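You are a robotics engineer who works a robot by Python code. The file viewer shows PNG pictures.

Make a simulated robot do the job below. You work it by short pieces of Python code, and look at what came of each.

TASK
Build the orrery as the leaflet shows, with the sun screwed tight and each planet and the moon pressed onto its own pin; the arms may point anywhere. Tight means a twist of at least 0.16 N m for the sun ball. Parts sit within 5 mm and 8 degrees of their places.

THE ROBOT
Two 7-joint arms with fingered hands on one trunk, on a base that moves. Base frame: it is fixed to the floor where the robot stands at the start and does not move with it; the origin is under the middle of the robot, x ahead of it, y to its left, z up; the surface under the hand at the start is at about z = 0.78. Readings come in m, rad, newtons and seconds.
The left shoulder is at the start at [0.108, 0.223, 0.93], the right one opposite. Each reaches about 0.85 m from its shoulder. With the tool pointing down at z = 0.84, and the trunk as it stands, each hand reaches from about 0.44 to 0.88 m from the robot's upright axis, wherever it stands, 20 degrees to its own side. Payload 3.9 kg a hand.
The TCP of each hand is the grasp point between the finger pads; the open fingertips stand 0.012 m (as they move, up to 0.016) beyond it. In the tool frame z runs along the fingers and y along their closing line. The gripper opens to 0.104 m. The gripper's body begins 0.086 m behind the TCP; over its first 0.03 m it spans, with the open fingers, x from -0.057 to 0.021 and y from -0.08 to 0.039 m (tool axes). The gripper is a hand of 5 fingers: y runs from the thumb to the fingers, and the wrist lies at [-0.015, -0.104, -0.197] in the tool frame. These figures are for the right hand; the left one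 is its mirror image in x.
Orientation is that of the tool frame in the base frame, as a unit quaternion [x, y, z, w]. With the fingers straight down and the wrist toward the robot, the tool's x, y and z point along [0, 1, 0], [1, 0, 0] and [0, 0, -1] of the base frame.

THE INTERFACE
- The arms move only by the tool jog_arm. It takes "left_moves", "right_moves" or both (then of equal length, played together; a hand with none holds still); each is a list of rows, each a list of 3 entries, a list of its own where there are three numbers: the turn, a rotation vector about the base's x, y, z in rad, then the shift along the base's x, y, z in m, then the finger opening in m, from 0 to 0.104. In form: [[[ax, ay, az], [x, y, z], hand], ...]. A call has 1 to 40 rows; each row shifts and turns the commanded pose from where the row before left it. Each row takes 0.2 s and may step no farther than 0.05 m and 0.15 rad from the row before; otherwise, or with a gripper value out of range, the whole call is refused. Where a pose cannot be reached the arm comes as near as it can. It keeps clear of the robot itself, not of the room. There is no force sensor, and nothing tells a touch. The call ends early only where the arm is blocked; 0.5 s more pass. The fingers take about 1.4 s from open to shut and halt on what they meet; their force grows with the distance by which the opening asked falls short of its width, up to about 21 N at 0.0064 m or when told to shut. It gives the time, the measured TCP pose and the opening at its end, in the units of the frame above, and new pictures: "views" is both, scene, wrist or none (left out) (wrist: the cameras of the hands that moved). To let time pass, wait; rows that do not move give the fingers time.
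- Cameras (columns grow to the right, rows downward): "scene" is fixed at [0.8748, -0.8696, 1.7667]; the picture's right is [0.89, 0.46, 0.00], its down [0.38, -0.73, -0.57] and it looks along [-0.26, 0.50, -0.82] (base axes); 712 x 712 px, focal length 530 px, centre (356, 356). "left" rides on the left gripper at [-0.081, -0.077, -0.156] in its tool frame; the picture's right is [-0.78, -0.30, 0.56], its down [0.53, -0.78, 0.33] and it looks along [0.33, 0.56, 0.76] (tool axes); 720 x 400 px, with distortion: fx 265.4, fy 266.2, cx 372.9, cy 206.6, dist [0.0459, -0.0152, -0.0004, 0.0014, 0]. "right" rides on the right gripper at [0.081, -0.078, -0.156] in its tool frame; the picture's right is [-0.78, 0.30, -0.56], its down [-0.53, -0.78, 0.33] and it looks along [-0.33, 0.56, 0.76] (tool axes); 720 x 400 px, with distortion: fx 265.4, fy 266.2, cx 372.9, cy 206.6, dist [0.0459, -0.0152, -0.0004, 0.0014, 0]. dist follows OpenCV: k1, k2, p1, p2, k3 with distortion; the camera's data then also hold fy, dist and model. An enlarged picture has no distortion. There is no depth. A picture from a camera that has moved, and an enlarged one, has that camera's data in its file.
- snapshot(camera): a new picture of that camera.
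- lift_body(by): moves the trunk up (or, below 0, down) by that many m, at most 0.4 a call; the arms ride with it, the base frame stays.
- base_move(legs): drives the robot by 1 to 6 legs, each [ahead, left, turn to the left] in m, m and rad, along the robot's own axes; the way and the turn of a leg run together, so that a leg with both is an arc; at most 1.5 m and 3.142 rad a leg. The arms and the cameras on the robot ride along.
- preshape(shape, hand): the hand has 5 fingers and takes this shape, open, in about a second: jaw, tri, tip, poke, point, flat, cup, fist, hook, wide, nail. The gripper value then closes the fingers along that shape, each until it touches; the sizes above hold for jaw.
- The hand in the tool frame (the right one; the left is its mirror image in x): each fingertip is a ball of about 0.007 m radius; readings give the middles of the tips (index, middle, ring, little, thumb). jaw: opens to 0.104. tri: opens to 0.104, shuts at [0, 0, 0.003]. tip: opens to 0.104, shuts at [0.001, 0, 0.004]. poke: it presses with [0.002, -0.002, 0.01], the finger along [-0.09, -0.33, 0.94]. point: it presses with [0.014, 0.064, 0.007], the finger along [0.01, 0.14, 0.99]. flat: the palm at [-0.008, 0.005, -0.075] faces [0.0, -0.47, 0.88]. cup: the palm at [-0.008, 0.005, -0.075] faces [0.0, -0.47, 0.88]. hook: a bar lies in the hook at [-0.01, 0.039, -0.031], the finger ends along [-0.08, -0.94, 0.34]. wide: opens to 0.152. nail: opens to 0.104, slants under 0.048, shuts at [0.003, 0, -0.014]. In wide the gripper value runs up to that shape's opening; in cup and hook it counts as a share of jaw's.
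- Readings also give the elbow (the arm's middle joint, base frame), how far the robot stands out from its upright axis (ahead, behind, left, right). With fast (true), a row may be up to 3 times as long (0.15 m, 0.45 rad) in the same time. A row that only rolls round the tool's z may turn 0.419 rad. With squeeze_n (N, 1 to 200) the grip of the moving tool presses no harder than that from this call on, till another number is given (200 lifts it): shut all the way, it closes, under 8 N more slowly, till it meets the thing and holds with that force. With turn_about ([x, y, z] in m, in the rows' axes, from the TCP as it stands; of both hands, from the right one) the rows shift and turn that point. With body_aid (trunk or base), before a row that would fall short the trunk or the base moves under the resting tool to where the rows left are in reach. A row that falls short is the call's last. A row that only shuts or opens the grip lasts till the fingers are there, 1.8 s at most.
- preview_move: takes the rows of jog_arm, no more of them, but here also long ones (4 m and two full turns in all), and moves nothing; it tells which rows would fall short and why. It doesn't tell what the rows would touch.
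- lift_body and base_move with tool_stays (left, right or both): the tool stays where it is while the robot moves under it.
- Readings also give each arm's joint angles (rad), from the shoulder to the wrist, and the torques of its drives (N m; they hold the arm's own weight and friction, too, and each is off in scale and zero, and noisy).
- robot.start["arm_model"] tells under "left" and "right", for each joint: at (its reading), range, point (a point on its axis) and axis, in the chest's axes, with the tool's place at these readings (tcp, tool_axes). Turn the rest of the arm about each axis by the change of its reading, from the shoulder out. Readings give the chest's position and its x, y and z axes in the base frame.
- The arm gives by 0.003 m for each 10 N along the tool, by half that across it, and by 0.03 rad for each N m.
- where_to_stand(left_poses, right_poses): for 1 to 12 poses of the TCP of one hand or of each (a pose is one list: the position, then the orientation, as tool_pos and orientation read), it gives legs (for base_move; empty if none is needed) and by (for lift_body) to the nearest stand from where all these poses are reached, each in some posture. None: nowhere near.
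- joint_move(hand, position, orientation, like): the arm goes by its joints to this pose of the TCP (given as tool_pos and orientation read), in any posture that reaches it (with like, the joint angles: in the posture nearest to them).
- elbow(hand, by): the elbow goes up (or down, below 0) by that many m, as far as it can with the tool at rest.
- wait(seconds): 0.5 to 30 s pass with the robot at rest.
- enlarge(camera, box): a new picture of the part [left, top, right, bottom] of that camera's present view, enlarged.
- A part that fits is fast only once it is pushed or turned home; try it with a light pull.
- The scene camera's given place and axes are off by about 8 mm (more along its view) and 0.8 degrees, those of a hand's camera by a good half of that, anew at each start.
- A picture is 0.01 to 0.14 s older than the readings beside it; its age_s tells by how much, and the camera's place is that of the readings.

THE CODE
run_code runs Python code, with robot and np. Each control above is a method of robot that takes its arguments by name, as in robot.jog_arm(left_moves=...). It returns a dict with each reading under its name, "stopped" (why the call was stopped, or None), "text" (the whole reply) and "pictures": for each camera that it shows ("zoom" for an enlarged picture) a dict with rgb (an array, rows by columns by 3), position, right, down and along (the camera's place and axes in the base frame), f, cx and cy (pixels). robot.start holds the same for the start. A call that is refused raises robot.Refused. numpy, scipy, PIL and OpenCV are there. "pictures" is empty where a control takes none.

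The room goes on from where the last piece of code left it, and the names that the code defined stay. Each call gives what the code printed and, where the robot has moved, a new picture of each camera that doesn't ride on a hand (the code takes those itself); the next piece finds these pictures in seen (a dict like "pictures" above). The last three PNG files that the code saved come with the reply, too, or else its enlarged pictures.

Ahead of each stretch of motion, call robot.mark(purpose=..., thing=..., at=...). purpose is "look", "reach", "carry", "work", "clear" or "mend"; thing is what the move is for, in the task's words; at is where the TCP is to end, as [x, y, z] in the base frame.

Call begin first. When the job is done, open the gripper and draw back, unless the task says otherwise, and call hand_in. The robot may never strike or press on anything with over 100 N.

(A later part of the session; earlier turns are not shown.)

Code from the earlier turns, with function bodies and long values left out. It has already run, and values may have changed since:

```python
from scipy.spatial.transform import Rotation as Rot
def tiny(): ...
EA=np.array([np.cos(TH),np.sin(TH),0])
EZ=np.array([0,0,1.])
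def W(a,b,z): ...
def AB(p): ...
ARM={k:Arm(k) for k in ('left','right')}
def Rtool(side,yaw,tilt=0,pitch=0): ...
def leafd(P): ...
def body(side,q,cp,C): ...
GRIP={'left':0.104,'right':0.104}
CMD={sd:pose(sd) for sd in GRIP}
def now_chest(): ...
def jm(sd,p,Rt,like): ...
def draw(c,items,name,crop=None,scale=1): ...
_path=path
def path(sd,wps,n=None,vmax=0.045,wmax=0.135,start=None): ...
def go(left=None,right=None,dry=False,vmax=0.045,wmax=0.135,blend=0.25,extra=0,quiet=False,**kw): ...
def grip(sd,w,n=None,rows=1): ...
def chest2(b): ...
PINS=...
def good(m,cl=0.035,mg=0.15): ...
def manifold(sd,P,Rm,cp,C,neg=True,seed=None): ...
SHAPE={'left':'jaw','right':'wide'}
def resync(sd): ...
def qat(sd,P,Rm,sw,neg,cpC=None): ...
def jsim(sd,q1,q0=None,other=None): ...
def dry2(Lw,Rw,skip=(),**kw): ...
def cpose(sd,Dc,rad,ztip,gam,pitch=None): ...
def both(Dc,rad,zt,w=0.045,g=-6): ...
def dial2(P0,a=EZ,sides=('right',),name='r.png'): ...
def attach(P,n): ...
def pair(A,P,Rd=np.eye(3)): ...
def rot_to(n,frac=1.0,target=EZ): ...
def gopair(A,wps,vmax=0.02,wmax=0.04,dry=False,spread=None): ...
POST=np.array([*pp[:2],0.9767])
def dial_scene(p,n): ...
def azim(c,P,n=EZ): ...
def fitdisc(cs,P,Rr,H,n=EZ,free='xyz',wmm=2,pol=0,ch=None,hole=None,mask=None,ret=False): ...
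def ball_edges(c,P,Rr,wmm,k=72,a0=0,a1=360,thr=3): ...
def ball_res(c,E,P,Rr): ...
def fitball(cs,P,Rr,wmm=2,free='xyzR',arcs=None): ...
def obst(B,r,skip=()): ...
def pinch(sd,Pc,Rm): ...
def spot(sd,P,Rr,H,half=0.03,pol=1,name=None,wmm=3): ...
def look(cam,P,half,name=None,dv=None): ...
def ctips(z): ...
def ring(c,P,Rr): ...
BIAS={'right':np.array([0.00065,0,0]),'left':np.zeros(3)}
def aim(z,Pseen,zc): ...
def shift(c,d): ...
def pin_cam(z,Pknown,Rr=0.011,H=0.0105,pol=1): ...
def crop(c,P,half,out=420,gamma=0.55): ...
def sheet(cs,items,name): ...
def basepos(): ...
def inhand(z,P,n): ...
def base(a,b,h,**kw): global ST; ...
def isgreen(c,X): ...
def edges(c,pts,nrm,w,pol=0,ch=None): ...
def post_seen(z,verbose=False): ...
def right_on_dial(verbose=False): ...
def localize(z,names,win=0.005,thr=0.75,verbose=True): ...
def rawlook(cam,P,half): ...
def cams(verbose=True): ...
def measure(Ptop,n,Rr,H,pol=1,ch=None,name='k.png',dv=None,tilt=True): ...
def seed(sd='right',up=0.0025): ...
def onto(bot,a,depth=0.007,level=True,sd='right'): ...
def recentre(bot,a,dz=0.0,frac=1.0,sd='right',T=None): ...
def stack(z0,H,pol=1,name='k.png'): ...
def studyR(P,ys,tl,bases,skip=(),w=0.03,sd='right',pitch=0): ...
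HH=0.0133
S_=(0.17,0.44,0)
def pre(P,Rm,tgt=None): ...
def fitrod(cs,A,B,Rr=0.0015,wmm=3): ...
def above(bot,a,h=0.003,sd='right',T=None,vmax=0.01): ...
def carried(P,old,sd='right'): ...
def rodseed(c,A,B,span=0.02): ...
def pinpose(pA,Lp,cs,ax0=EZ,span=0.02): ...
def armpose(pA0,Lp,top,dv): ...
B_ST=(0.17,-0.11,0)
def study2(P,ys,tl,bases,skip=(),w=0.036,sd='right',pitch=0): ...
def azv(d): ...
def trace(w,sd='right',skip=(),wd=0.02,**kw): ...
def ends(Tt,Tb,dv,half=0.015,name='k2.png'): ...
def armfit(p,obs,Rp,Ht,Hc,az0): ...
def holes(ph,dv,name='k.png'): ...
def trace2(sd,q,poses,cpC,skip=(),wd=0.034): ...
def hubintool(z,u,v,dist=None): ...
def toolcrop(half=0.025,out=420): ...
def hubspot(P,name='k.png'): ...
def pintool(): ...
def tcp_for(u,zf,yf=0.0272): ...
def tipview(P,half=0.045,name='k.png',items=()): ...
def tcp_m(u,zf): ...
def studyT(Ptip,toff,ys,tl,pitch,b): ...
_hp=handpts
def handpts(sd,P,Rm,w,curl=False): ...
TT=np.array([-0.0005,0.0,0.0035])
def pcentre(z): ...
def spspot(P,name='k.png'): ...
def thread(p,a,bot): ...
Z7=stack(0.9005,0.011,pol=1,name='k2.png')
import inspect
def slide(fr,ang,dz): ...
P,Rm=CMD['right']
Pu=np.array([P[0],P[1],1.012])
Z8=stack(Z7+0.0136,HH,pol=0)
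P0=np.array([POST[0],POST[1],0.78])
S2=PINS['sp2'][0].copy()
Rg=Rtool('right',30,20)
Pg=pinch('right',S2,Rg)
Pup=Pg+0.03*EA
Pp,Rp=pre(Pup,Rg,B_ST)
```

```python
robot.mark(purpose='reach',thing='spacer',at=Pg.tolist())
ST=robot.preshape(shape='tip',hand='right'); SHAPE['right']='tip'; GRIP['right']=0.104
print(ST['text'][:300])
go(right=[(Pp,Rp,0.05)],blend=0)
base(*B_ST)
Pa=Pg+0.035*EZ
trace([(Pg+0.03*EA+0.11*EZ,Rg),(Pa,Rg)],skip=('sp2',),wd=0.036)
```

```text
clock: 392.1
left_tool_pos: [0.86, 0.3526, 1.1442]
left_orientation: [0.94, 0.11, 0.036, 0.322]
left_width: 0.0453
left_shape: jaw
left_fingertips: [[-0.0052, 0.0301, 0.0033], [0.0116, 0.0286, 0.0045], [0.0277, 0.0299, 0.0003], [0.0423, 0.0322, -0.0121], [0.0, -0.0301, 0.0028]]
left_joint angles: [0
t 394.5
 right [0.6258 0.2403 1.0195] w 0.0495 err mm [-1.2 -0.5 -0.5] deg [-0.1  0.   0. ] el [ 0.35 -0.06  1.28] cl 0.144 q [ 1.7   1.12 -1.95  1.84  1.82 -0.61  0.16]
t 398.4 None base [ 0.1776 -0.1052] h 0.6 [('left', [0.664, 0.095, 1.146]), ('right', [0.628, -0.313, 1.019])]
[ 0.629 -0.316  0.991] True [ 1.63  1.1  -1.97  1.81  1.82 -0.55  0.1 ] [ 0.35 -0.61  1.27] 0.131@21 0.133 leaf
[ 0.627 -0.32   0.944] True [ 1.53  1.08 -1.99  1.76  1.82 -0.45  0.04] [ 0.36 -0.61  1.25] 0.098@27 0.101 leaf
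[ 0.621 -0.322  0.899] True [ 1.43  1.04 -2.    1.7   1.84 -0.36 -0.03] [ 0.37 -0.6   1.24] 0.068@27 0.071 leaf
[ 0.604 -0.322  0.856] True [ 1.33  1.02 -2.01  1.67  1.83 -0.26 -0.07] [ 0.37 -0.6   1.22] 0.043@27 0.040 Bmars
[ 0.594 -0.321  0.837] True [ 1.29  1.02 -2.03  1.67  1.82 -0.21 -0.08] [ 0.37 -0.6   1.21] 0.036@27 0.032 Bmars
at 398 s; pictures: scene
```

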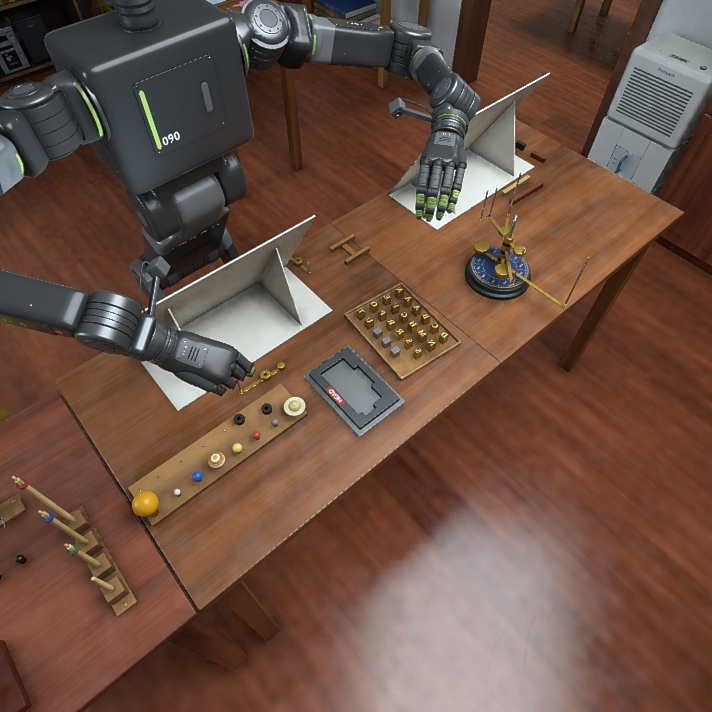

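```python
Pa=Pg+0.022*EZ
go(right=[(Pg+0.03*EA+0.11*EZ,Rg,0.04),(Pa+0.008*EZ,Rg,0.036),(Pa,Rg,0.036)],blend=0)
St=S2.copy(); St[2]=0.8008
p,z=spspot(St); tiny()
```

```text
t 400.0
 right [ 0.5939 -0.3213  0.825 ] w 0.0376 err mm [ 0.4 -0.3  1.3] deg [0.  0.1 0. ] el [ 0.36 -0.6   1.19] cl 0.039 q [ 1.25  1.02 -1.99  1.66  1.79 -0.22 -0.07]
spacer [ 0.5927 -0.3208  0.8008] off x -1.27 y 0.01 z -21.13 mm res 0.03 tips z [0.821  0.866  0.8216]
at 400 s; pictures: scene, k.png, t.png
```

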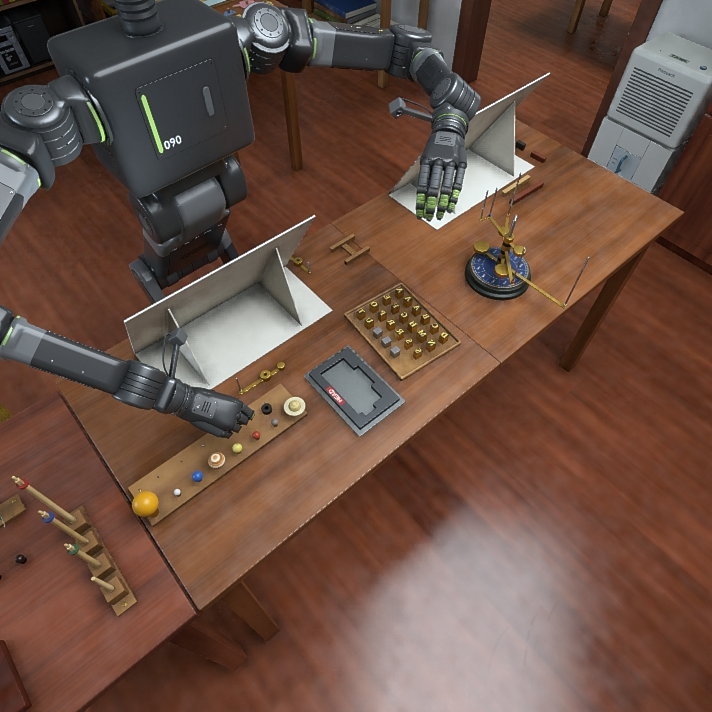

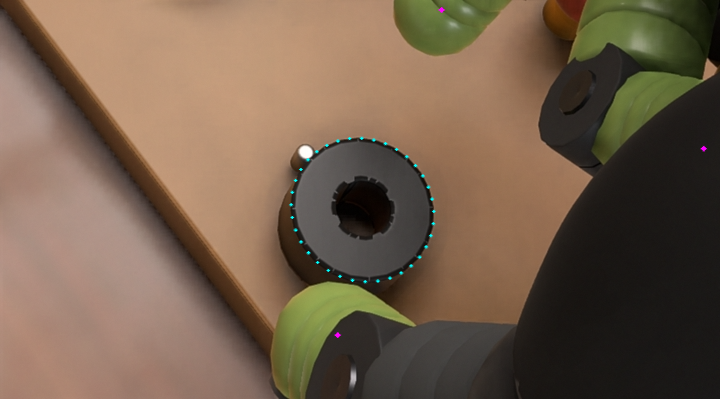

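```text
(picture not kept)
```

```python
Pn=aim(z,p,0.7990); Pn[:2]=CMD['right'][0][:2]+0.8*(Pn-CMD['right'][0])[:2]
go(right=[(Pn+0.007*EZ,Rg,0.034),(Pn,Rg,0.034)],vmax=0.015,blend=0)
p,z=spspot(p); tiny()
```

```text
t 400.9
 right [ 0.5933 -0.3227  0.8039] w 0.0352 err mm [-0.8 -0.7  2.5] deg [ 0.   0.1 -0.1] el [ 0.36 -0.59  1.18] cl 0.042 q [ 1.19  1.   -1.96  1.61  1.88 -0.2  -0.18]
spacer [ 0.5929 -0.3207  0.8008] off x -0.27 y -0.20 z 0.82 mm res 0.07 tips z [0.7992 0.844  0.7998]
at 401 s; pictures: scene, k.png, t.png
```

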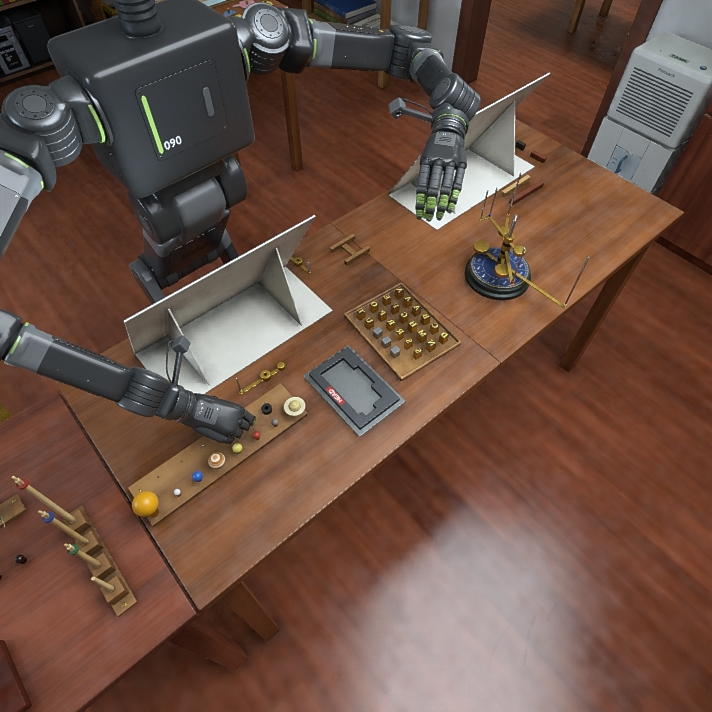

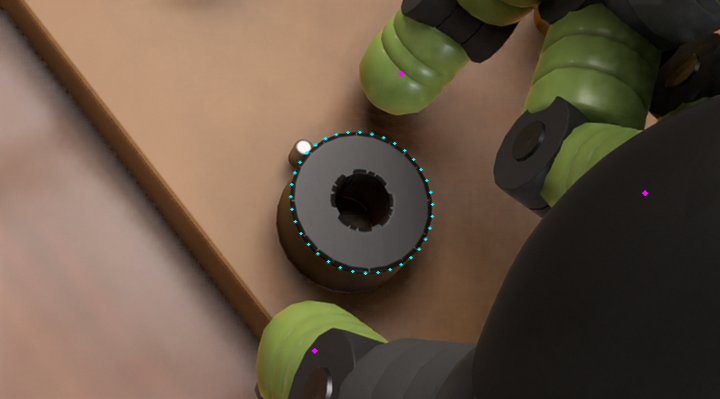

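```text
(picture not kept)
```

```python
go(right=[(CMD['right'][0]-0.001*EZ,Rg,0.034)],blend=0)
grip('right',0.0,8)
p,z=spspot(p); t_=ctips(z); print('sep',np.linalg.norm(t_[0]-t_[4])); tiny()
```

```text
t 401.5
 right [ 0.5945 -0.3223  0.8037] w 0.0352 err mm [ 0.5 -0.3  3.3] deg [ 0.2  0.2 -0. ] el [ 0.37 -0.59  1.18] cl 0.042 q [ 1.19  0.99 -1.96  1.61  1.88 -0.2  -0.19]
t 403.2
 right [ 0.5947 -0.3224  0.8036] w 0.0197 err mm [ 0.6 -0.5  3.2] deg [0.  0.1 0. ] el [ 0.37 -0.59  1.18] cl 0.042 q [ 1.19  0.99 -1.96  1.61  1.88 -0.2  -0.19]
spacer [ 0.5915 -0.322   0.8008] off x -0.70 y -1.71 z 2.34 mm res 0.05 tips z [0.7977 0.8469 0.7993]
sep 0.032263601782814025
at 403 s; pictures: scene, k.png, t.png
```

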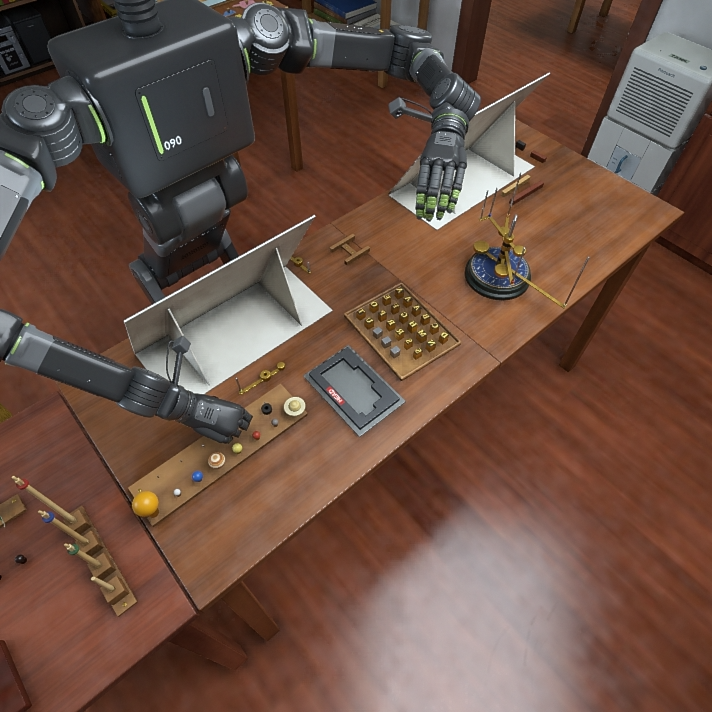

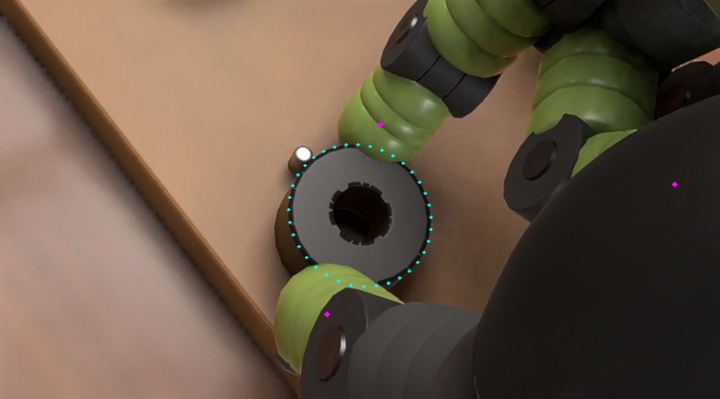

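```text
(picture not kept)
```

```python
robot.mark(purpose='carry',thing='spacer',at=(POST+0.02*EZ).tolist())
del PINS['sp2']
p0=p.copy(); T0=z['tool'][0].copy(); P=CMD['right'][0]
go(right=[(P+0.006*EZ,Rg,0.0),(P+0.024*EZ,Rg,0.0)],vmax=0.007,blend=0)
z=look('right',p0+0.021*EZ,0.03); p,z=spspot(p0+(z['tool'][0]-T0)); t_=ctips(z); print('sep',np.linalg.norm(t_[0]-t_[4])); tiny()
```

```text
t 404.6
 right [ 0.5934 -0.3232  0.8255] w 0.0206 err mm [-0.7 -1.2  1.1] deg [0.  0.1 0. ] el [ 0.36 -0.6   1.2 ] cl 0.040 q [ 1.27  1.02 -2.01  1.66  1.82 -0.22 -0.09]
spacer [ 0.591  -0.3213  0.8246] off x -0.35 y -1.87 z 2.42 mm res 0.05 tips z [0.8211 0.8735 0.8237]
sep 0.032304334074548004
at 405 s; pictures: scene, k.png, t.png
```

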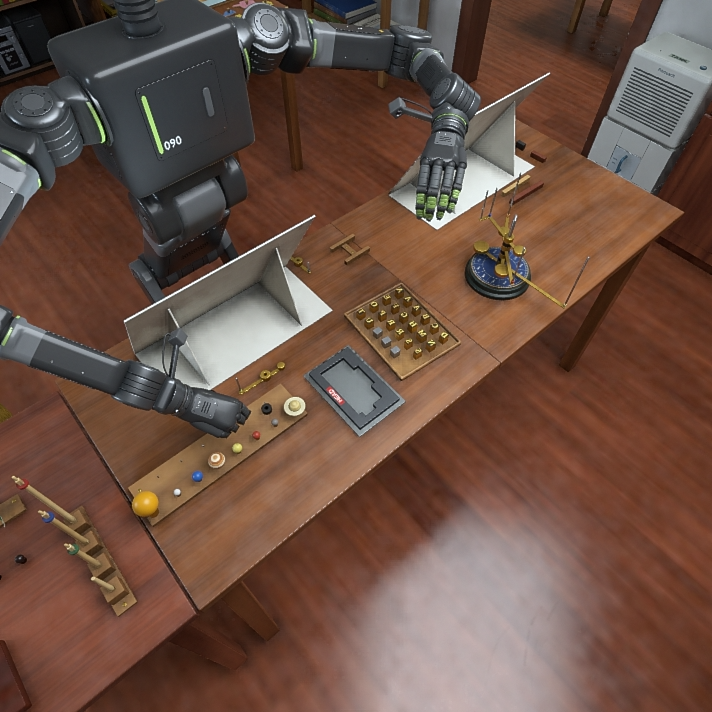

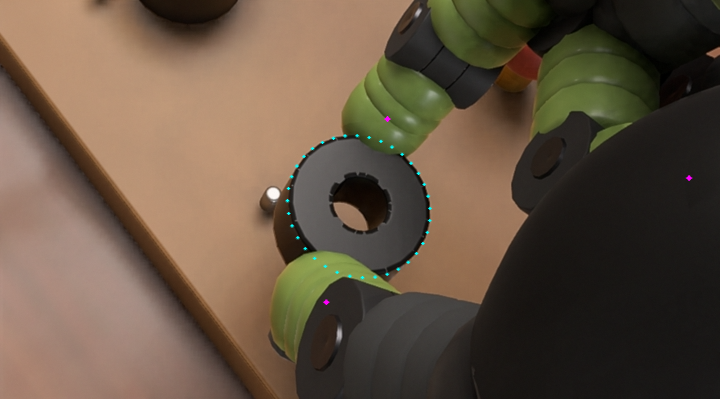

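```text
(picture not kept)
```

```python
old=CMD['right']; off=old[1].T@(p-old[0])
Rn=Rot.from_rotvec(EZ*np.radians(10)).as_matrix()@Rg
Pt=POST+(0.0107+0.03)*EZ-Rn@off; print(AB(Pt))
Pp,Rp=pre(Pt,Rn,S_); print(AB(Pp))
w=[(old[0]+0.03*EA+0.09*EZ,Rg,0.0),(Pp,Rp,0.0)]
trace(w,wd=0.02,vmax=0.035)
zz=look('right',W(0.537,-0.225,0.8),0.08); draw(zz,[W(0.5372,-0.2143,0.7938),W(0.534,-0.278,0.838)],'k.png'); tiny()
```

```text
[0.6805 0.4011 1.0173]
[ 0.6885 -0.139   1.0173]
[ 0.6   -0.325  0.843] True [ 1.31  1.04 -2.    1.68  1.83 -0.26 -0.09] [ 0.36 -0.6   1.2 ] 0.040@27 0.036 Bmars
[ 0.608 -0.327  0.874] True [ 1.38  1.07 -2.    1.71  1.83 -0.33 -0.05] [ 0.36 -0.6   1.22] 0.048@27 0.051 leaf
[ 0.618 -0.324  0.9  ] True [ 1.45  1.07 -1.99  1.73  1.82 -0.38 -0.01] [ 0.36 -0.61  1.23] 0.065@27 0.068 leaf
[ 0.627 -0.32   0.921] True [ 1.49  1.07 -1.97  1.73  1.84 -0.43 -0.  ] [ 0.36 -0.6   1.24] 0.084@27 0.087 leaf
[ 0.637 -0.311  0.939] True [ 1.52  1.04 -1.95  1.72  1.87 -0.48 -0.01] [ 0.37 -0.6   1.24] 0.103@27 0.106 leaf
[ 0.646 -0.297  0.957] True [ 1.55  1.   -1.93  1.7   1.88 -0.53 -0.  ] [ 0.38 -0.59  1.25] 0.118@15 0.125 leaf
[ 0.654 -0.276  0.973] True [ 1.58  0.95 -1.92  1.69  1.89 -0.56  0.03] [ 0.39 -0.58  1.25] 0.130@15 0.143 leaf
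[ 0.663 -0.251  0.988] True [ 1.61  0.89 -1.91  1.67  1.89 -0.58  0.07] [ 0.41 -0.57  1.26] 0.142@14 0.157 Bsaturn
[ 0.671 -0.221  1.   ] True [ 1.63  0.81 -1.9   1.64  1.89 -0.59  0.11] [ 0.43 -0.55  1.27] 0.153@14 0.166 Bsaturn
[ 0.679 -0.187  1.01 ] True [ 1.64  0.72 -1.89  1.6   1.89 -0.6   0.15] [ 0.45 -0.53  1.27] 0.162@13 0.177 Bsaturn
[ 0.685 -0.157  1.015] True [ 1.65  0.63 -1.89  1.55  1.89 -0.61  0.17] [ 0.46 -0.5   1.27] 0.170@12 0.189 Bsaturn
[ 0.688 -0.139  1.017] True [ 1.65  0.58 -1.88  1.52  1.9  -0.61  0.18] [ 0.47 -0.49  1.28] 0.173@12 0.196 Bsaturn
at 405 s; pictures: k.png, t.png
```

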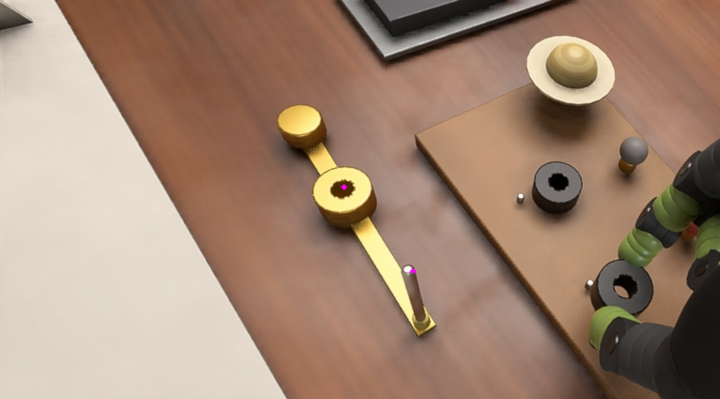

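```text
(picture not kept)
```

```python
go(right=w,vmax=0.035,blend=0)
base(*S_)
pc=CMD['right'][0]+CMD['right'][1]@off
p,a,bot=measure(pc,EZ,0.011,0.0107,pol=1,dv=cams()); tiny()
```

```text
t 407.6
 right [ 0.6885 -0.1375  1.0212] w 0.0206 err mm [0.1 1.5 3.9] deg [-0.1 -0.1  0.2] el [ 0.47 -0.49  1.28] cl 0.178 q [ 1.64  0.58 -1.87  1.53  1.86 -0.61  0.21]
t 411.0 None base [0.1642 0.4407] h 0.3 [('left', [0.656, 0.645, 1.144]), ('right', [0.679, 0.411, 1.02])]
  right: 3 marks res 0.01 mm dv [ 0.1 -1.   0.2 -1.6 -0.1  0.3]
  left: 6 marks res 0.02 mm dv [-1.3  0.3  0.5  0.1  0.7 -0.2]
top [0.6762 0.4123 1.0187] axis [0.0415 0.0235 0.9989] bottom-post mm [-1.54 10.88 31.34] res 0.062 82
at 411 s; pictures: scene, k.png, t.png
```

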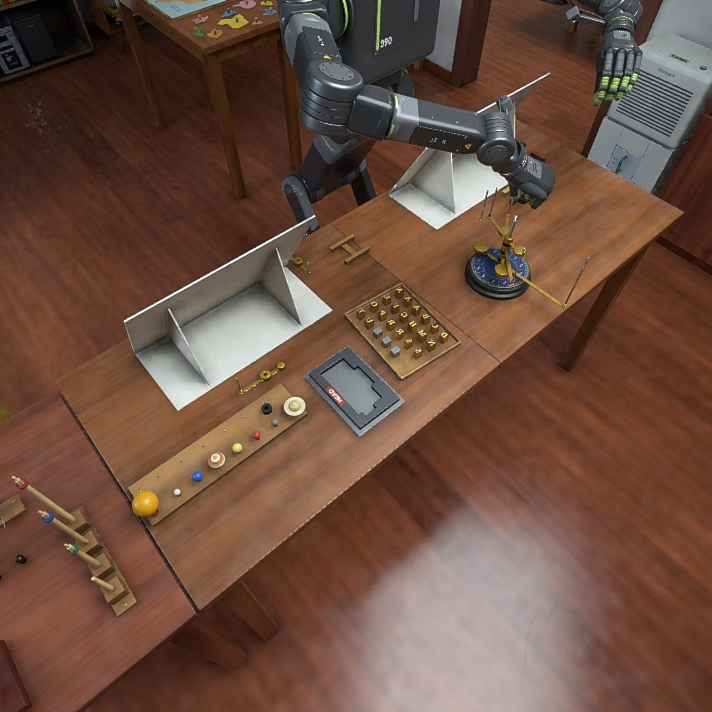

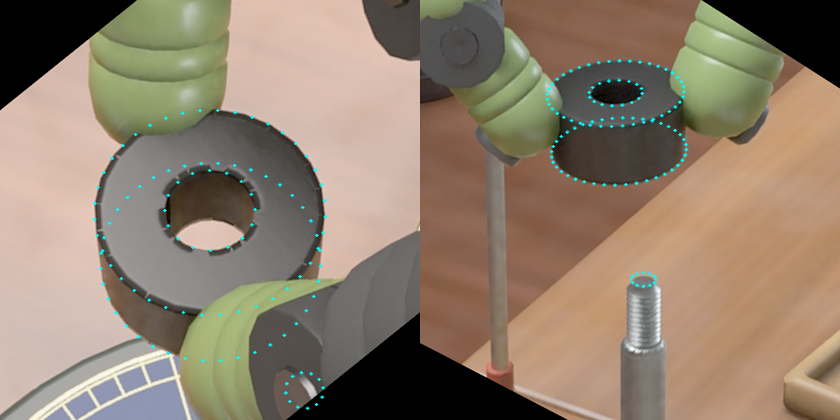

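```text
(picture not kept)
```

```python
p,a,bot=thread(p,a,bot); tiny()
```

```text
t 412.0
 right [0.6802 0.3972 0.9918] w 0.0206 err mm [-0.1 -2.2  0.1] deg [0.2 0.3 0. ] el [0.45 0.04 1.26] cl 0.158 q [ 1.56  0.62 -1.87  1.53  1.83 -0.53  0.15]
top [0.6773 0.3994 0.9901] axis [ 0.0023 -0.0052  1.    ] bottom-post mm [-0.05 -1.74  2.69] res 0.064 86
t 413.0
 right [0.6802 0.4    0.9815] w 0.0206 err mm [-0.1 -0.8  1. ] deg [0.2 0.3 0. ] el [0.46 0.05 1.25] cl 0.153 q [ 1.54  0.61 -1.87  1.52  1.82 -0.52  0.15]
top [0.6773 0.4014 0.9801] axis [ 0.0016 -0.0014  1.    ] bottom-post mm [-0.07  0.19 -7.32] res 0.082 90
t 414.3
 right [0.6794 0.3983 0.9643] w 0.0206 err mm [-1.  -2.4  0.8] deg [ 0.3  0.2 -0.2] el [0.46 0.05 1.24] cl 0.142 q [ 1.5   0.61 -1.87  1.5   1.81 -0.5   0.13]
top [0.6773 0.4011 0.9623] axis [-0.007  -0.0019  1.    ] bottom-post mm [  0.03  -0.02 -25.13] res 0.066 79
at 414 s; pictures: scene, k1.png, k.png, t.png
```

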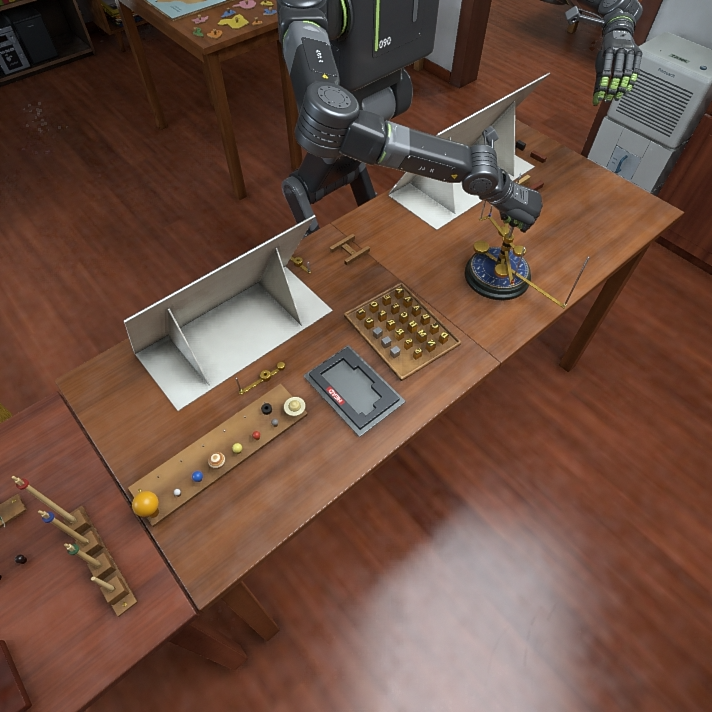

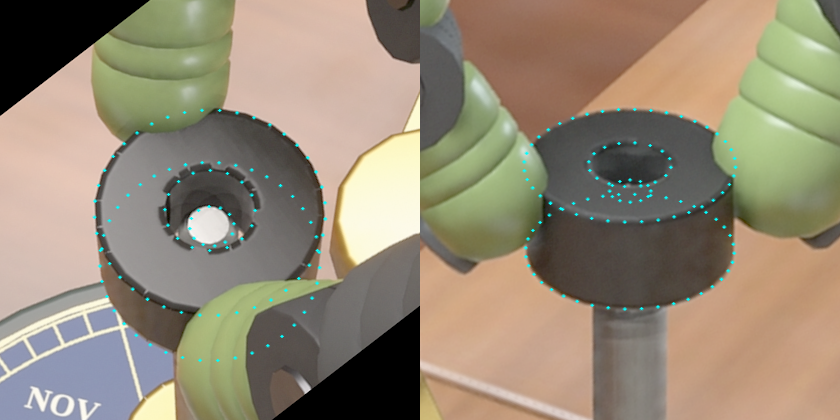

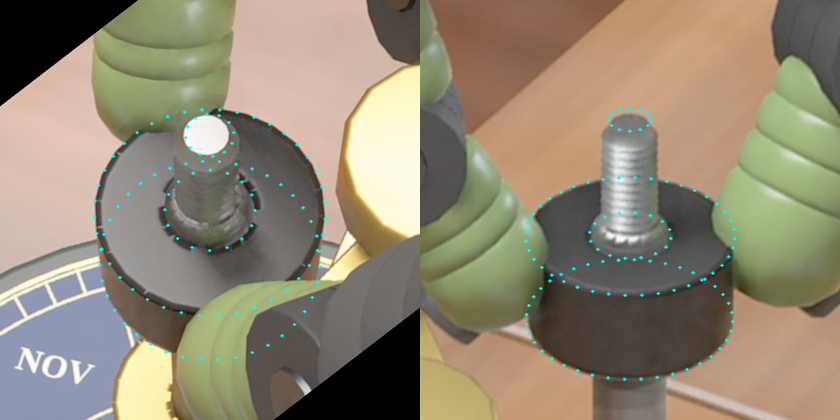

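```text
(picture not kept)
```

```python
P,Rm=CMD['right']; dz=bot[2]-Z8-0.0003
print(obst(*handpts('right',P-dz*EZ,Rm,0.034,True),('post','stand')))
go(right=[(P-0.5*dz*EZ,Rm,0.0),(P-dz*EZ,Rm,0.0)],vmax=0.012,blend=0)
Pu=np.array([P[0],P[1],1.012]); robot.mark(purpose='clear',thing='spacer',at=Pu.tolist())
grip('right',0.034)
go(right=[(P-dz*EZ+0.03*EZ,Rm,0.036),(Pu,Rm,0.04)],vmax=0.03,blend=0)
Z9=stack(Z8+0.011,0.0107,pol=0); tiny()
```

```text
(0.017210129680212394, 'Ecw')
t 415.5
 right [0.6809 0.4001 0.9252] w 0.0207 err mm [ 0.5 -0.6 -0.8] deg [0.1 0.2 0. ] el [0.46 0.06 1.22] cl 0.124 q [ 1.42  0.58 -1.87  1.44  1.82 -0.44  0.07]
t 416.9
 right [0.6812 0.4    0.925 ] w 0.0346 err mm [ 0.8 -0.7 -1. ] deg [ 0.2  0.2 -0.1] el [0.45 0.06 1.22] cl 0.124 q [ 1.42  0.58 -1.87  1.44  1.82 -0.44  0.07]
t 418.1
 right [0.6803 0.3997 1.0133] w 0.0402 err mm [-0.1 -1.   1.3] deg [ 0.1  0.1 -0. ] el [0.45 0.04 1.27] cl 0.167 q [ 1.6   0.64 -1.85  1.56  1.82 -0.56  0.2 ]
top z 0.9251 (expected 0.9248) lateral 0.44 mm res 0.06
at 418 s; pictures: scene, k.png, t.png
```

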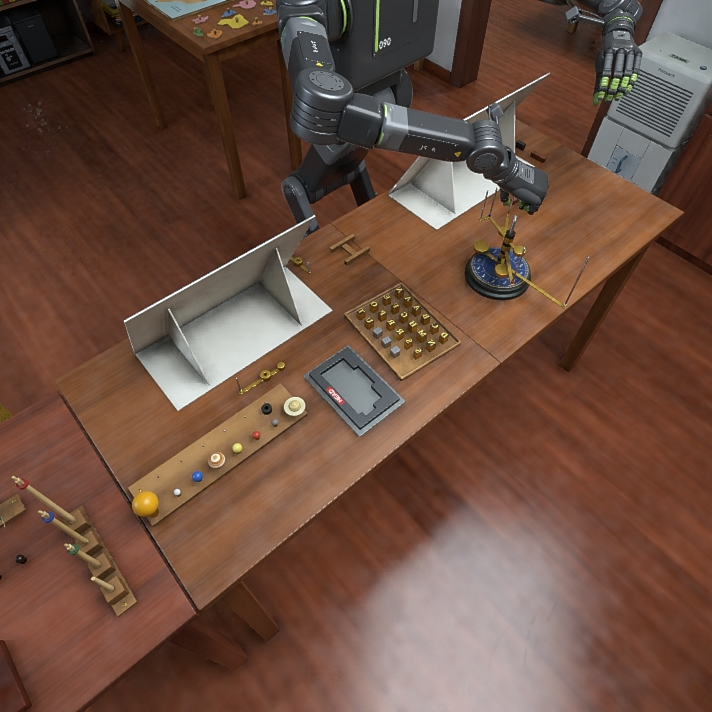

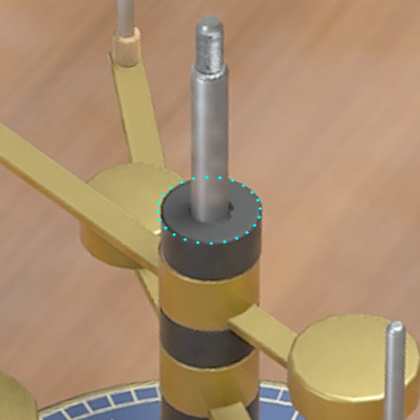

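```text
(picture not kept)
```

```python
SHAPE['right']='tri'
VH=W(0.5372,-0.2143,0.7895)
for tl in (2,):
    study2(VH,(140,150,160,170,180),tl,[B_ST,(0.17,-0.05,0),(0.175,-0.1,18),(0.17,0.0,0),(0.12,-0.11,0),(0.17,-0.11,-15)],skip=(),w=0.036,pitch=-1.5)
SHAPE['right']='tip'
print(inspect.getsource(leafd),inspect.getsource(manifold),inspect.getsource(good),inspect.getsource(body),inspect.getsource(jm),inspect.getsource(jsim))
for j in robot.start['arm_model']['right']['joints'] if 'joints' in robot.start['arm_model']['right'] else []: print(j)
```

```text
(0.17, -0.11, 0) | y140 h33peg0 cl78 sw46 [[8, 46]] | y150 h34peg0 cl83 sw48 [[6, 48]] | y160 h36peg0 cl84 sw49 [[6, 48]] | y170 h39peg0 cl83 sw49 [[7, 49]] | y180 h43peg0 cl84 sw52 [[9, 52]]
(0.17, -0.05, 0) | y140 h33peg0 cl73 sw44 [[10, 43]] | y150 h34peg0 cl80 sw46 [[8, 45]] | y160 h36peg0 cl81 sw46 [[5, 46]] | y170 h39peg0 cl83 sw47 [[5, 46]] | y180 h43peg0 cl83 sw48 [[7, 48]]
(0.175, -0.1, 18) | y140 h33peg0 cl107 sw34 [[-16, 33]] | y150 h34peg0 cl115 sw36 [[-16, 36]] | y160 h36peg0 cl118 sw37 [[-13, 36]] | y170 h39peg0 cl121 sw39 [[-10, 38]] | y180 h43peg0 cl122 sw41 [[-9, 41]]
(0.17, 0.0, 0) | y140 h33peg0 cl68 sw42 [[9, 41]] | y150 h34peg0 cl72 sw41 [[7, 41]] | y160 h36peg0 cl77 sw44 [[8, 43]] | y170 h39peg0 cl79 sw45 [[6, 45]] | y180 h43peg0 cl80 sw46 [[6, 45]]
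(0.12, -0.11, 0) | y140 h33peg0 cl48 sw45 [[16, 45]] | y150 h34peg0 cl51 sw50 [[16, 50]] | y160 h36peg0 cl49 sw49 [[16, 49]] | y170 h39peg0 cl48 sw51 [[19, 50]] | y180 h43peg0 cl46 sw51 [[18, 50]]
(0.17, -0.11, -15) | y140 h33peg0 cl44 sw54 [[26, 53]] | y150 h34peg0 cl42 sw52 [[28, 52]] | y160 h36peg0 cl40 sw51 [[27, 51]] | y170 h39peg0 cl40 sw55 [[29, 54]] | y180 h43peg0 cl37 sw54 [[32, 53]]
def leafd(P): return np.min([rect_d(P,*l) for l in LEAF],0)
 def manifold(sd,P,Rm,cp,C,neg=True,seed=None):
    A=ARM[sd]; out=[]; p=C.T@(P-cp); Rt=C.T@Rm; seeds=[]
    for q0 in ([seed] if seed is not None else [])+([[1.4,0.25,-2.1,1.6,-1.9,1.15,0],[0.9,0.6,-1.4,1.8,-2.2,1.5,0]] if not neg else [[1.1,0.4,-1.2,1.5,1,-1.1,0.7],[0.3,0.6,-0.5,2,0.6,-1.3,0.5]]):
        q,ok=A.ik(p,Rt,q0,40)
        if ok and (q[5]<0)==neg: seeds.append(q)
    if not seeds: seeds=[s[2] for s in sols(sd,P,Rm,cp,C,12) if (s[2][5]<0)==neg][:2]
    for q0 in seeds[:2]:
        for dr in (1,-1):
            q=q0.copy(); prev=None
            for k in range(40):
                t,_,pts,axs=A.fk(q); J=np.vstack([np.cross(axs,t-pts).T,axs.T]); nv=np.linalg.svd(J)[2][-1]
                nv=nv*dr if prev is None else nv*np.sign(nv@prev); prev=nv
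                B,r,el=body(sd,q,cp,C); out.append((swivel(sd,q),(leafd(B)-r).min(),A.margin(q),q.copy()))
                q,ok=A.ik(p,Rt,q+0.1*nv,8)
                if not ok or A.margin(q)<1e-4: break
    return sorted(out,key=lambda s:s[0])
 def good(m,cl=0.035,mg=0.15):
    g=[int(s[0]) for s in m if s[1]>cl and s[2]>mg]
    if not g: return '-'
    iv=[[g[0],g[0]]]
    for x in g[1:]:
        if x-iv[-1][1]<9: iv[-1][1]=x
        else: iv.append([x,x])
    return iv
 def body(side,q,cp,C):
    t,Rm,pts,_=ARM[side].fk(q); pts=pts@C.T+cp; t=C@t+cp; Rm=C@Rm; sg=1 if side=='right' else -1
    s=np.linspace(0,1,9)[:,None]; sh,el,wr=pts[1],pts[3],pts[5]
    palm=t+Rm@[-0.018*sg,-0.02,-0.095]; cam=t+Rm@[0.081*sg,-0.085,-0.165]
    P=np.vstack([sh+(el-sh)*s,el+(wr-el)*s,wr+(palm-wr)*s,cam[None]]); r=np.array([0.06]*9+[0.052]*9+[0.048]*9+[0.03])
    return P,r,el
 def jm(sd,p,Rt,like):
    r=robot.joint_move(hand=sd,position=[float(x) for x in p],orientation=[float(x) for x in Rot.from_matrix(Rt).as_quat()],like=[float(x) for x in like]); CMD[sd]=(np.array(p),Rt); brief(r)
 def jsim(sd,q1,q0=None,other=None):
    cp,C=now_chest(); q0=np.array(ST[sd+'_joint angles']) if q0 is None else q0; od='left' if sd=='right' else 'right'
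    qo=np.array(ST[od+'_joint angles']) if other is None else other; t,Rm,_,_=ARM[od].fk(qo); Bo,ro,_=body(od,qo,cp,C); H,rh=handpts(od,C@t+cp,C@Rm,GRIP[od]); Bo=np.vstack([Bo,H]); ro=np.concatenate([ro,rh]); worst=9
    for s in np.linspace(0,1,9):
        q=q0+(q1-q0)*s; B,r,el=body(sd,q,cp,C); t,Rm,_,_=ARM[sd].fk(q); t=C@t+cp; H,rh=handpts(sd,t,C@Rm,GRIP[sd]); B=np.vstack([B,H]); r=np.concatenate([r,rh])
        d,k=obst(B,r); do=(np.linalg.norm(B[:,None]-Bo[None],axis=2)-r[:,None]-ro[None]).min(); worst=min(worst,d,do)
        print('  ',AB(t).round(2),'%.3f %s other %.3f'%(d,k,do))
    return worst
at 418 s; pictures: none, as the robot has not moved
```

```python
print(ARM['right'].lo.round(2) if hasattr(ARM['right'],'lo') else vars(ARM['right']).keys())
print(ARM['right'].hi.round(2) if hasattr(ARM['right'],'hi') else '')
SHAPE['right']='tri'; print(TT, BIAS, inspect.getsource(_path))
B2=(0.175,-0.1,18)
for Bs,yw in ((B_ST,165),(B2,165)):
    Rg=Rtool('right',yw,2,-1.5); Pg=VH-Rg@TT
    Pup=Pg+0.02*EA; Pup[2]=1.03
    Pp,Rp=pre(Pup,Rg,Bs); print(Bs,AB(Pp))
    P_,Q_=path('right',[(Pp,Rp)])[1:]
    q=trace2('right',np.array(ST['right_joint angles']),list(zip(P_,Q_.as_matrix()))[1::2]+[(Pp,Rp)],now_chest())
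    print('down')
    trace2('right',q,[(Pup+(Pg-Pup)*s,Rg) for s in np.linspace(0,1,7)],chest2(Bs))
SHAPE['right']='tip'
```

```text
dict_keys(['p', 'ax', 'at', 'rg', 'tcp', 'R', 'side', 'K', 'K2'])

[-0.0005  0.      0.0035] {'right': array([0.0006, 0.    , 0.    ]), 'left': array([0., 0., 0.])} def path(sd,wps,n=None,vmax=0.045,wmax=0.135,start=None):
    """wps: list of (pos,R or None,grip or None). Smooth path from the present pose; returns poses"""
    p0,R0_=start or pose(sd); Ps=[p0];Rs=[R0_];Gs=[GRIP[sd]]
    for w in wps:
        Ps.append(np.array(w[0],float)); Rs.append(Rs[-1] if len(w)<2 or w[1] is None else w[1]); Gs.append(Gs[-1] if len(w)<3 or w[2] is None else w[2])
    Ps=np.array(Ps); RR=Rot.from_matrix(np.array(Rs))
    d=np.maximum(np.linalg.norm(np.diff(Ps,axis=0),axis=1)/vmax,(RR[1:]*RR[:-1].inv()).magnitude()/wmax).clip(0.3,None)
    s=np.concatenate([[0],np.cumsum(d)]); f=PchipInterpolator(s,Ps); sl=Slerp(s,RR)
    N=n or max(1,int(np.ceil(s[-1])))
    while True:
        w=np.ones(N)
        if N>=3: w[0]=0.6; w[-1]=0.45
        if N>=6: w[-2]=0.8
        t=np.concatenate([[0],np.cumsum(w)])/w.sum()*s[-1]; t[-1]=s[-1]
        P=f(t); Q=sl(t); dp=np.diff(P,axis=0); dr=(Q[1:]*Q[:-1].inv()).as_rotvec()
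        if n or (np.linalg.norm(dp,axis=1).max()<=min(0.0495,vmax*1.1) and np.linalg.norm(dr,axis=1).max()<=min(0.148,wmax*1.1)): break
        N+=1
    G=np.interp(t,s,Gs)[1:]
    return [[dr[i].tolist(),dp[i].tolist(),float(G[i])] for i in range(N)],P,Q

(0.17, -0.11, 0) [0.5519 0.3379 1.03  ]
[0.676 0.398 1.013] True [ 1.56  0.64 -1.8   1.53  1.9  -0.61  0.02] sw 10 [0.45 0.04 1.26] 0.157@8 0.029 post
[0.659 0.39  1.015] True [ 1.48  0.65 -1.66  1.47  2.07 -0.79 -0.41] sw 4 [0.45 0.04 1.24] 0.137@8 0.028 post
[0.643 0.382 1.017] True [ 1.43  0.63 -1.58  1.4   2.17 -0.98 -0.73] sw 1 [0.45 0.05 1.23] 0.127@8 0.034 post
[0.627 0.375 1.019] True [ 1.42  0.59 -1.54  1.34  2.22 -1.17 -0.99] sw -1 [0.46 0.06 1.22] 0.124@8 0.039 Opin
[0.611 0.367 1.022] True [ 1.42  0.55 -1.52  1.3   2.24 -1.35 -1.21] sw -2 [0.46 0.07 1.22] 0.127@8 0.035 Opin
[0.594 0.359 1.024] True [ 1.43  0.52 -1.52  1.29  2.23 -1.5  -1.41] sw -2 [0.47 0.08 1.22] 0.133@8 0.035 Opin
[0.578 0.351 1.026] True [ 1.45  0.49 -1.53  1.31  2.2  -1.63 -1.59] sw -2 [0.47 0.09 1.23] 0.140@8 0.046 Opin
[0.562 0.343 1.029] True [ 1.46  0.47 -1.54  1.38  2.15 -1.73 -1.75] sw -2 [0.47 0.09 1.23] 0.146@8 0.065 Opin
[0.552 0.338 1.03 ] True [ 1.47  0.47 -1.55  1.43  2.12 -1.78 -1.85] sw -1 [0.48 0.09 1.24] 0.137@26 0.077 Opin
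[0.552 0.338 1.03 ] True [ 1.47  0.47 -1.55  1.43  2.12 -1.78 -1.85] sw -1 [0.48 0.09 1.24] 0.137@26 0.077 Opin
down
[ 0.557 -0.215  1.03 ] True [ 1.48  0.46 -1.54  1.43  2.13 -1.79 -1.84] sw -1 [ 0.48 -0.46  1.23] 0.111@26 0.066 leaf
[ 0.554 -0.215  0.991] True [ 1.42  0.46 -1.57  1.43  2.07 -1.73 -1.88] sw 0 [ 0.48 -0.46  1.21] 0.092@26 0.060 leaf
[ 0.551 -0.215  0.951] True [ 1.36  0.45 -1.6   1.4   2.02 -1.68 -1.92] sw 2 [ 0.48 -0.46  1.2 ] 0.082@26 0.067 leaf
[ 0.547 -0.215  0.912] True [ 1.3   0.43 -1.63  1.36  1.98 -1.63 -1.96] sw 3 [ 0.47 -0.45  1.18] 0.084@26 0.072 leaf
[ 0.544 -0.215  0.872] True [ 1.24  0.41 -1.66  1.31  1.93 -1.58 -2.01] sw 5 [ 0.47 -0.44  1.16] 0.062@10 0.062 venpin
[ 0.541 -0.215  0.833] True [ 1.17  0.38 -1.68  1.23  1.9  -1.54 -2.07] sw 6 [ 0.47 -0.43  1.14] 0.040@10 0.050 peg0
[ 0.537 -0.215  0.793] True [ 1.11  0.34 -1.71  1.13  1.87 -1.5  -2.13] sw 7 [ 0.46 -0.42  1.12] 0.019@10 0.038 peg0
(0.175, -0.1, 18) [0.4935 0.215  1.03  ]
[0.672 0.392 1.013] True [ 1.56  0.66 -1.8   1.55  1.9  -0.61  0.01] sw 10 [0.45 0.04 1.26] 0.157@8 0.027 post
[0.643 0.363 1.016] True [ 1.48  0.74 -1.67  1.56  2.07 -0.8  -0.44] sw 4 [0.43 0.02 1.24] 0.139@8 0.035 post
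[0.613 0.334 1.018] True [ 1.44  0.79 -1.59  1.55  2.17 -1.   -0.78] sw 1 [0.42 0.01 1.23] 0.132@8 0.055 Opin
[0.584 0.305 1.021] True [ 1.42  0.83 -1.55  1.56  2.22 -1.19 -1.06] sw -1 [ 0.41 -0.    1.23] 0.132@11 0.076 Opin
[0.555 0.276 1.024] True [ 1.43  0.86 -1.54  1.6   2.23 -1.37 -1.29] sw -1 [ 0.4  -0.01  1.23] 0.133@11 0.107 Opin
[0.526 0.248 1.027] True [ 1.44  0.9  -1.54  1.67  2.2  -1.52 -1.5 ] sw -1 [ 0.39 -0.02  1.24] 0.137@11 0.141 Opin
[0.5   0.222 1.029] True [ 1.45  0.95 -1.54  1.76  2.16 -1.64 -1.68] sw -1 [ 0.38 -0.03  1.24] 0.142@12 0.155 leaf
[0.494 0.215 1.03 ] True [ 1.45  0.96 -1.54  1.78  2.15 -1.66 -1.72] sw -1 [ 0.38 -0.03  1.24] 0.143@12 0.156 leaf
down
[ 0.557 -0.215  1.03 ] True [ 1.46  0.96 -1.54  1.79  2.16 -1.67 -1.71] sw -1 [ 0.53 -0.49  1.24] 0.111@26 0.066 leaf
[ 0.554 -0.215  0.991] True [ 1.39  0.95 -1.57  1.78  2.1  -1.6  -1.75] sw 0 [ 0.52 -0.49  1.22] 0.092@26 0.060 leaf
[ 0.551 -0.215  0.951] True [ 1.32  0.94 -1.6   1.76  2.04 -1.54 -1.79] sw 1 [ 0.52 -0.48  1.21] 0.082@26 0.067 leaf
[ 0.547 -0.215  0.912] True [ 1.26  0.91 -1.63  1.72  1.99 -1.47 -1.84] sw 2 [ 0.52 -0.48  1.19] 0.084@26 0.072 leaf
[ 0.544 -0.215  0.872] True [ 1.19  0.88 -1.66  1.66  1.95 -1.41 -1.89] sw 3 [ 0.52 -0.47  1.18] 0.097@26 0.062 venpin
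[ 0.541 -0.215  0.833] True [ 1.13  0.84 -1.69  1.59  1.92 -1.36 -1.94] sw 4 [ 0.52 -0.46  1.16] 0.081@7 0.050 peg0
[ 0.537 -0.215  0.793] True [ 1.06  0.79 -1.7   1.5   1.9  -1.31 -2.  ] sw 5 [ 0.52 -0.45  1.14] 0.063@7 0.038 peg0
at 418 s; pictures: none, as the robot has not moved
```

```python
print(ARM['right'].rg.round(2).tolist())
SHAPE['right']='tri'
Rg=Rtool('right',168,2,-1.5); Pg=VH-Rg@TT
Pup=Pg+0.04*EA; Pup[2]=1.04
Pp,Rp=pre(Pup,Rg,B2); print(AB(Pp))
def drive_check(qs,b0,b1,wd=0.036,n=9):
    for s in np.linspace(0,1,n):
        b=np.array(b0)+(np.array(b1)-np.array(b0))*s; cp,C=chest2(b); out=[]
        for sd,q in qs.items():
            B_,r_,el=body(sd,q,cp,C); t,Rm,_,_=ARM[sd].fk(q); t=C@t+cp
            o=obst(*handpts(sd,t,C@Rm,wd,SHAPE[sd]=='tip')); o2=obst(B_,r_); out.append('%s %s hand %.3f %s arm %.3f %s'%(sd,AB(t).round(2),*o,*o2))
        print(' | '.join(out))
P_,Q_=path('right',[(Pp,Rp)])[1:]
q=np.array(ST['right_joint angles']); cp,C=now_chest()
for p_,R_ in zip(P_,Q_.as_matrix()): q,ok=ARM['right'].ik(C.T@(p_-cp),C.T@R_,q,center=0.0)
print(q.round(2))
drive_check({'right':q,'left':np.array(ST['left_joint angles'])},(0.164,0.44,0),B2)
SHAPE['right']='tip'
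```

```text
[[-1.15, 2.97], [-0.4, 2.57], [-2.57, 2.57], [0.03, 2.51], [-2.86, 2.86], [-2.01, 2.01], [-3.0, 3.0]]
[0.5126 0.209  1.04  ]
[ 1.47  0.92 -1.53  1.69  2.15 -1.74 -1.79]
right [0.51 0.2  1.04] hand 0.175 leaf arm 0.143 leaf | left [0.66 0.64 1.14] hand 0.166 leaf arm 0.124 leaf
right [0.52 0.15 1.04] hand 0.138 leaf arm 0.142 leaf | left [0.65 0.59 1.14] hand 0.161 Jpin arm 0.113 leaf
right [0.53 0.1  1.04] hand 0.092 leaf arm 0.120 leaf | left [0.64 0.54 1.14] hand 0.139 Jpin arm 0.116 leaf
right [0.54 0.04 1.04] hand 0.061 leaf arm 0.107 leaf | left [0.63 0.49 1.14] hand 0.132 Jpin arm 0.120 leaf
right [ 0.55 -0.01  1.04] hand 0.062 leaf arm 0.110 leaf | left [0.63 0.44 1.14] hand 0.133 Epin arm 0.122 leaf
right [ 0.56 -0.06  1.04] hand 0.069 leaf arm 0.116 leaf | left [0.62 0.39 1.14] hand 0.131 Opin arm 0.126 leaf
right [ 0.57 -0.11  1.04] hand 0.076 leaf arm 0.122 leaf | left [0.61 0.34 1.14] hand 0.139 Opin arm 0.129 leaf
right [ 0.57 -0.17  1.04] hand 0.082 leaf arm 0.127 leaf | left [0.59 0.29 1.14] hand 0.145 leaf arm 0.132 leaf
right [ 0.58 -0.22  1.04] hand 0.088 leaf arm 0.132 leaf | left [0.58 0.24 1.14] hand 0.146 leaf arm 0.136 leaf
at 418 s; pictures: none, as the robot has not moved
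```

```python
robot.mark(purpose='reach',thing='Venus arm',at=Pg.tolist())
ST=robot.preshape(shape='tri',hand='right'); SHAPE['right']='tri'; GRIP['right']=0.104
go(right=[(Pp,Rp,0.05)],blend=0)
drive_check({'right':np.array(ST['right_joint angles'])},(0.164,0.44,0),B2,n=5)
```

```text
t 423.3
 right [0.5134 0.2069 1.0403] w 0.0505 err mm [ 0.8 -2.1  0.3] deg [-0.1  0.4 -0. ] el [ 0.39 -0.03  1.24] cl 0.147 q [ 1.49  0.92 -1.53  1.7   2.16 -1.74 -1.78]
right [0.51 0.2  1.04] hand 0.176 leaf arm 0.147 leaf
right [0.53 0.1  1.04] hand 0.092 leaf arm 0.122 leaf
right [ 0.55 -0.01  1.04] hand 0.063 leaf arm 0.112 leaf
right [ 0.57 -0.11  1.04] hand 0.077 leaf arm 0.124 leaf
right [ 0.58 -0.22  1.04] hand 0.090 leaf arm 0.135 leaf
at 423 s; pictures: scene
```

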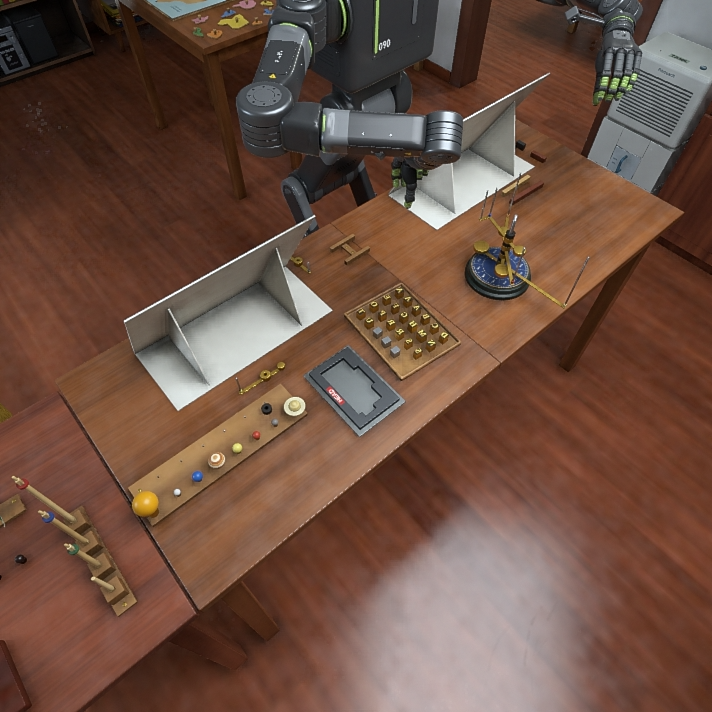

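```python
zm=look('right',W(0.325,0.05,0.79),0.09); draw(zm,[W(0.3127,0.0516,0.7938),W(0.356,0.054,0.817)],'k0.png')
base(*B2)
Pa=Pg+0.024*EZ
trace([(Pg+0.025*EA+0.1*EZ,Rg),(Pa,Rg)],wd=0.038); tiny()
```

```text
t 426.7 None base [ 0.1709 -0.1   ] h 17.4 [('left', [0.583, 0.243, 1.144]), ('right', [0.574, -0.216, 1.04])]
[ 0.574 -0.216  1.012] True [ 1.44  0.91 -1.56  1.68  2.12 -1.7  -1.82] [ 0.53 -0.47  1.23] 0.117@26 0.078 leaf
[ 0.571 -0.216  0.964] True [ 1.36  0.89 -1.59  1.66  2.06 -1.62 -1.87] [ 0.53 -0.47  1.21] 0.102@26 0.083 leaf
[ 0.566 -0.215  0.918] True [ 1.28  0.87 -1.63  1.62  2.   -1.55 -1.92] [ 0.53 -0.47  1.2 ] 0.099@26 0.087 leaf
[ 0.558 -0.215  0.873] True [ 1.2   0.84 -1.66  1.58  1.95 -1.47 -1.97] [ 0.52 -0.46  1.18] 0.095@7 0.060 venpin
[ 0.545 -0.215  0.837] True [ 1.14  0.82 -1.68  1.55  1.91 -1.41 -1.99] [ 0.52 -0.45  1.16] 0.081@7 0.050 sp1
[ 0.537 -0.215  0.817] True [ 1.1   0.8  -1.69  1.54  1.9  -1.37 -2.01] [ 0.52 -0.45  1.15] 0.072@7 0.043 peg0
at 427 s; pictures: scene, k0.png, t.png
```

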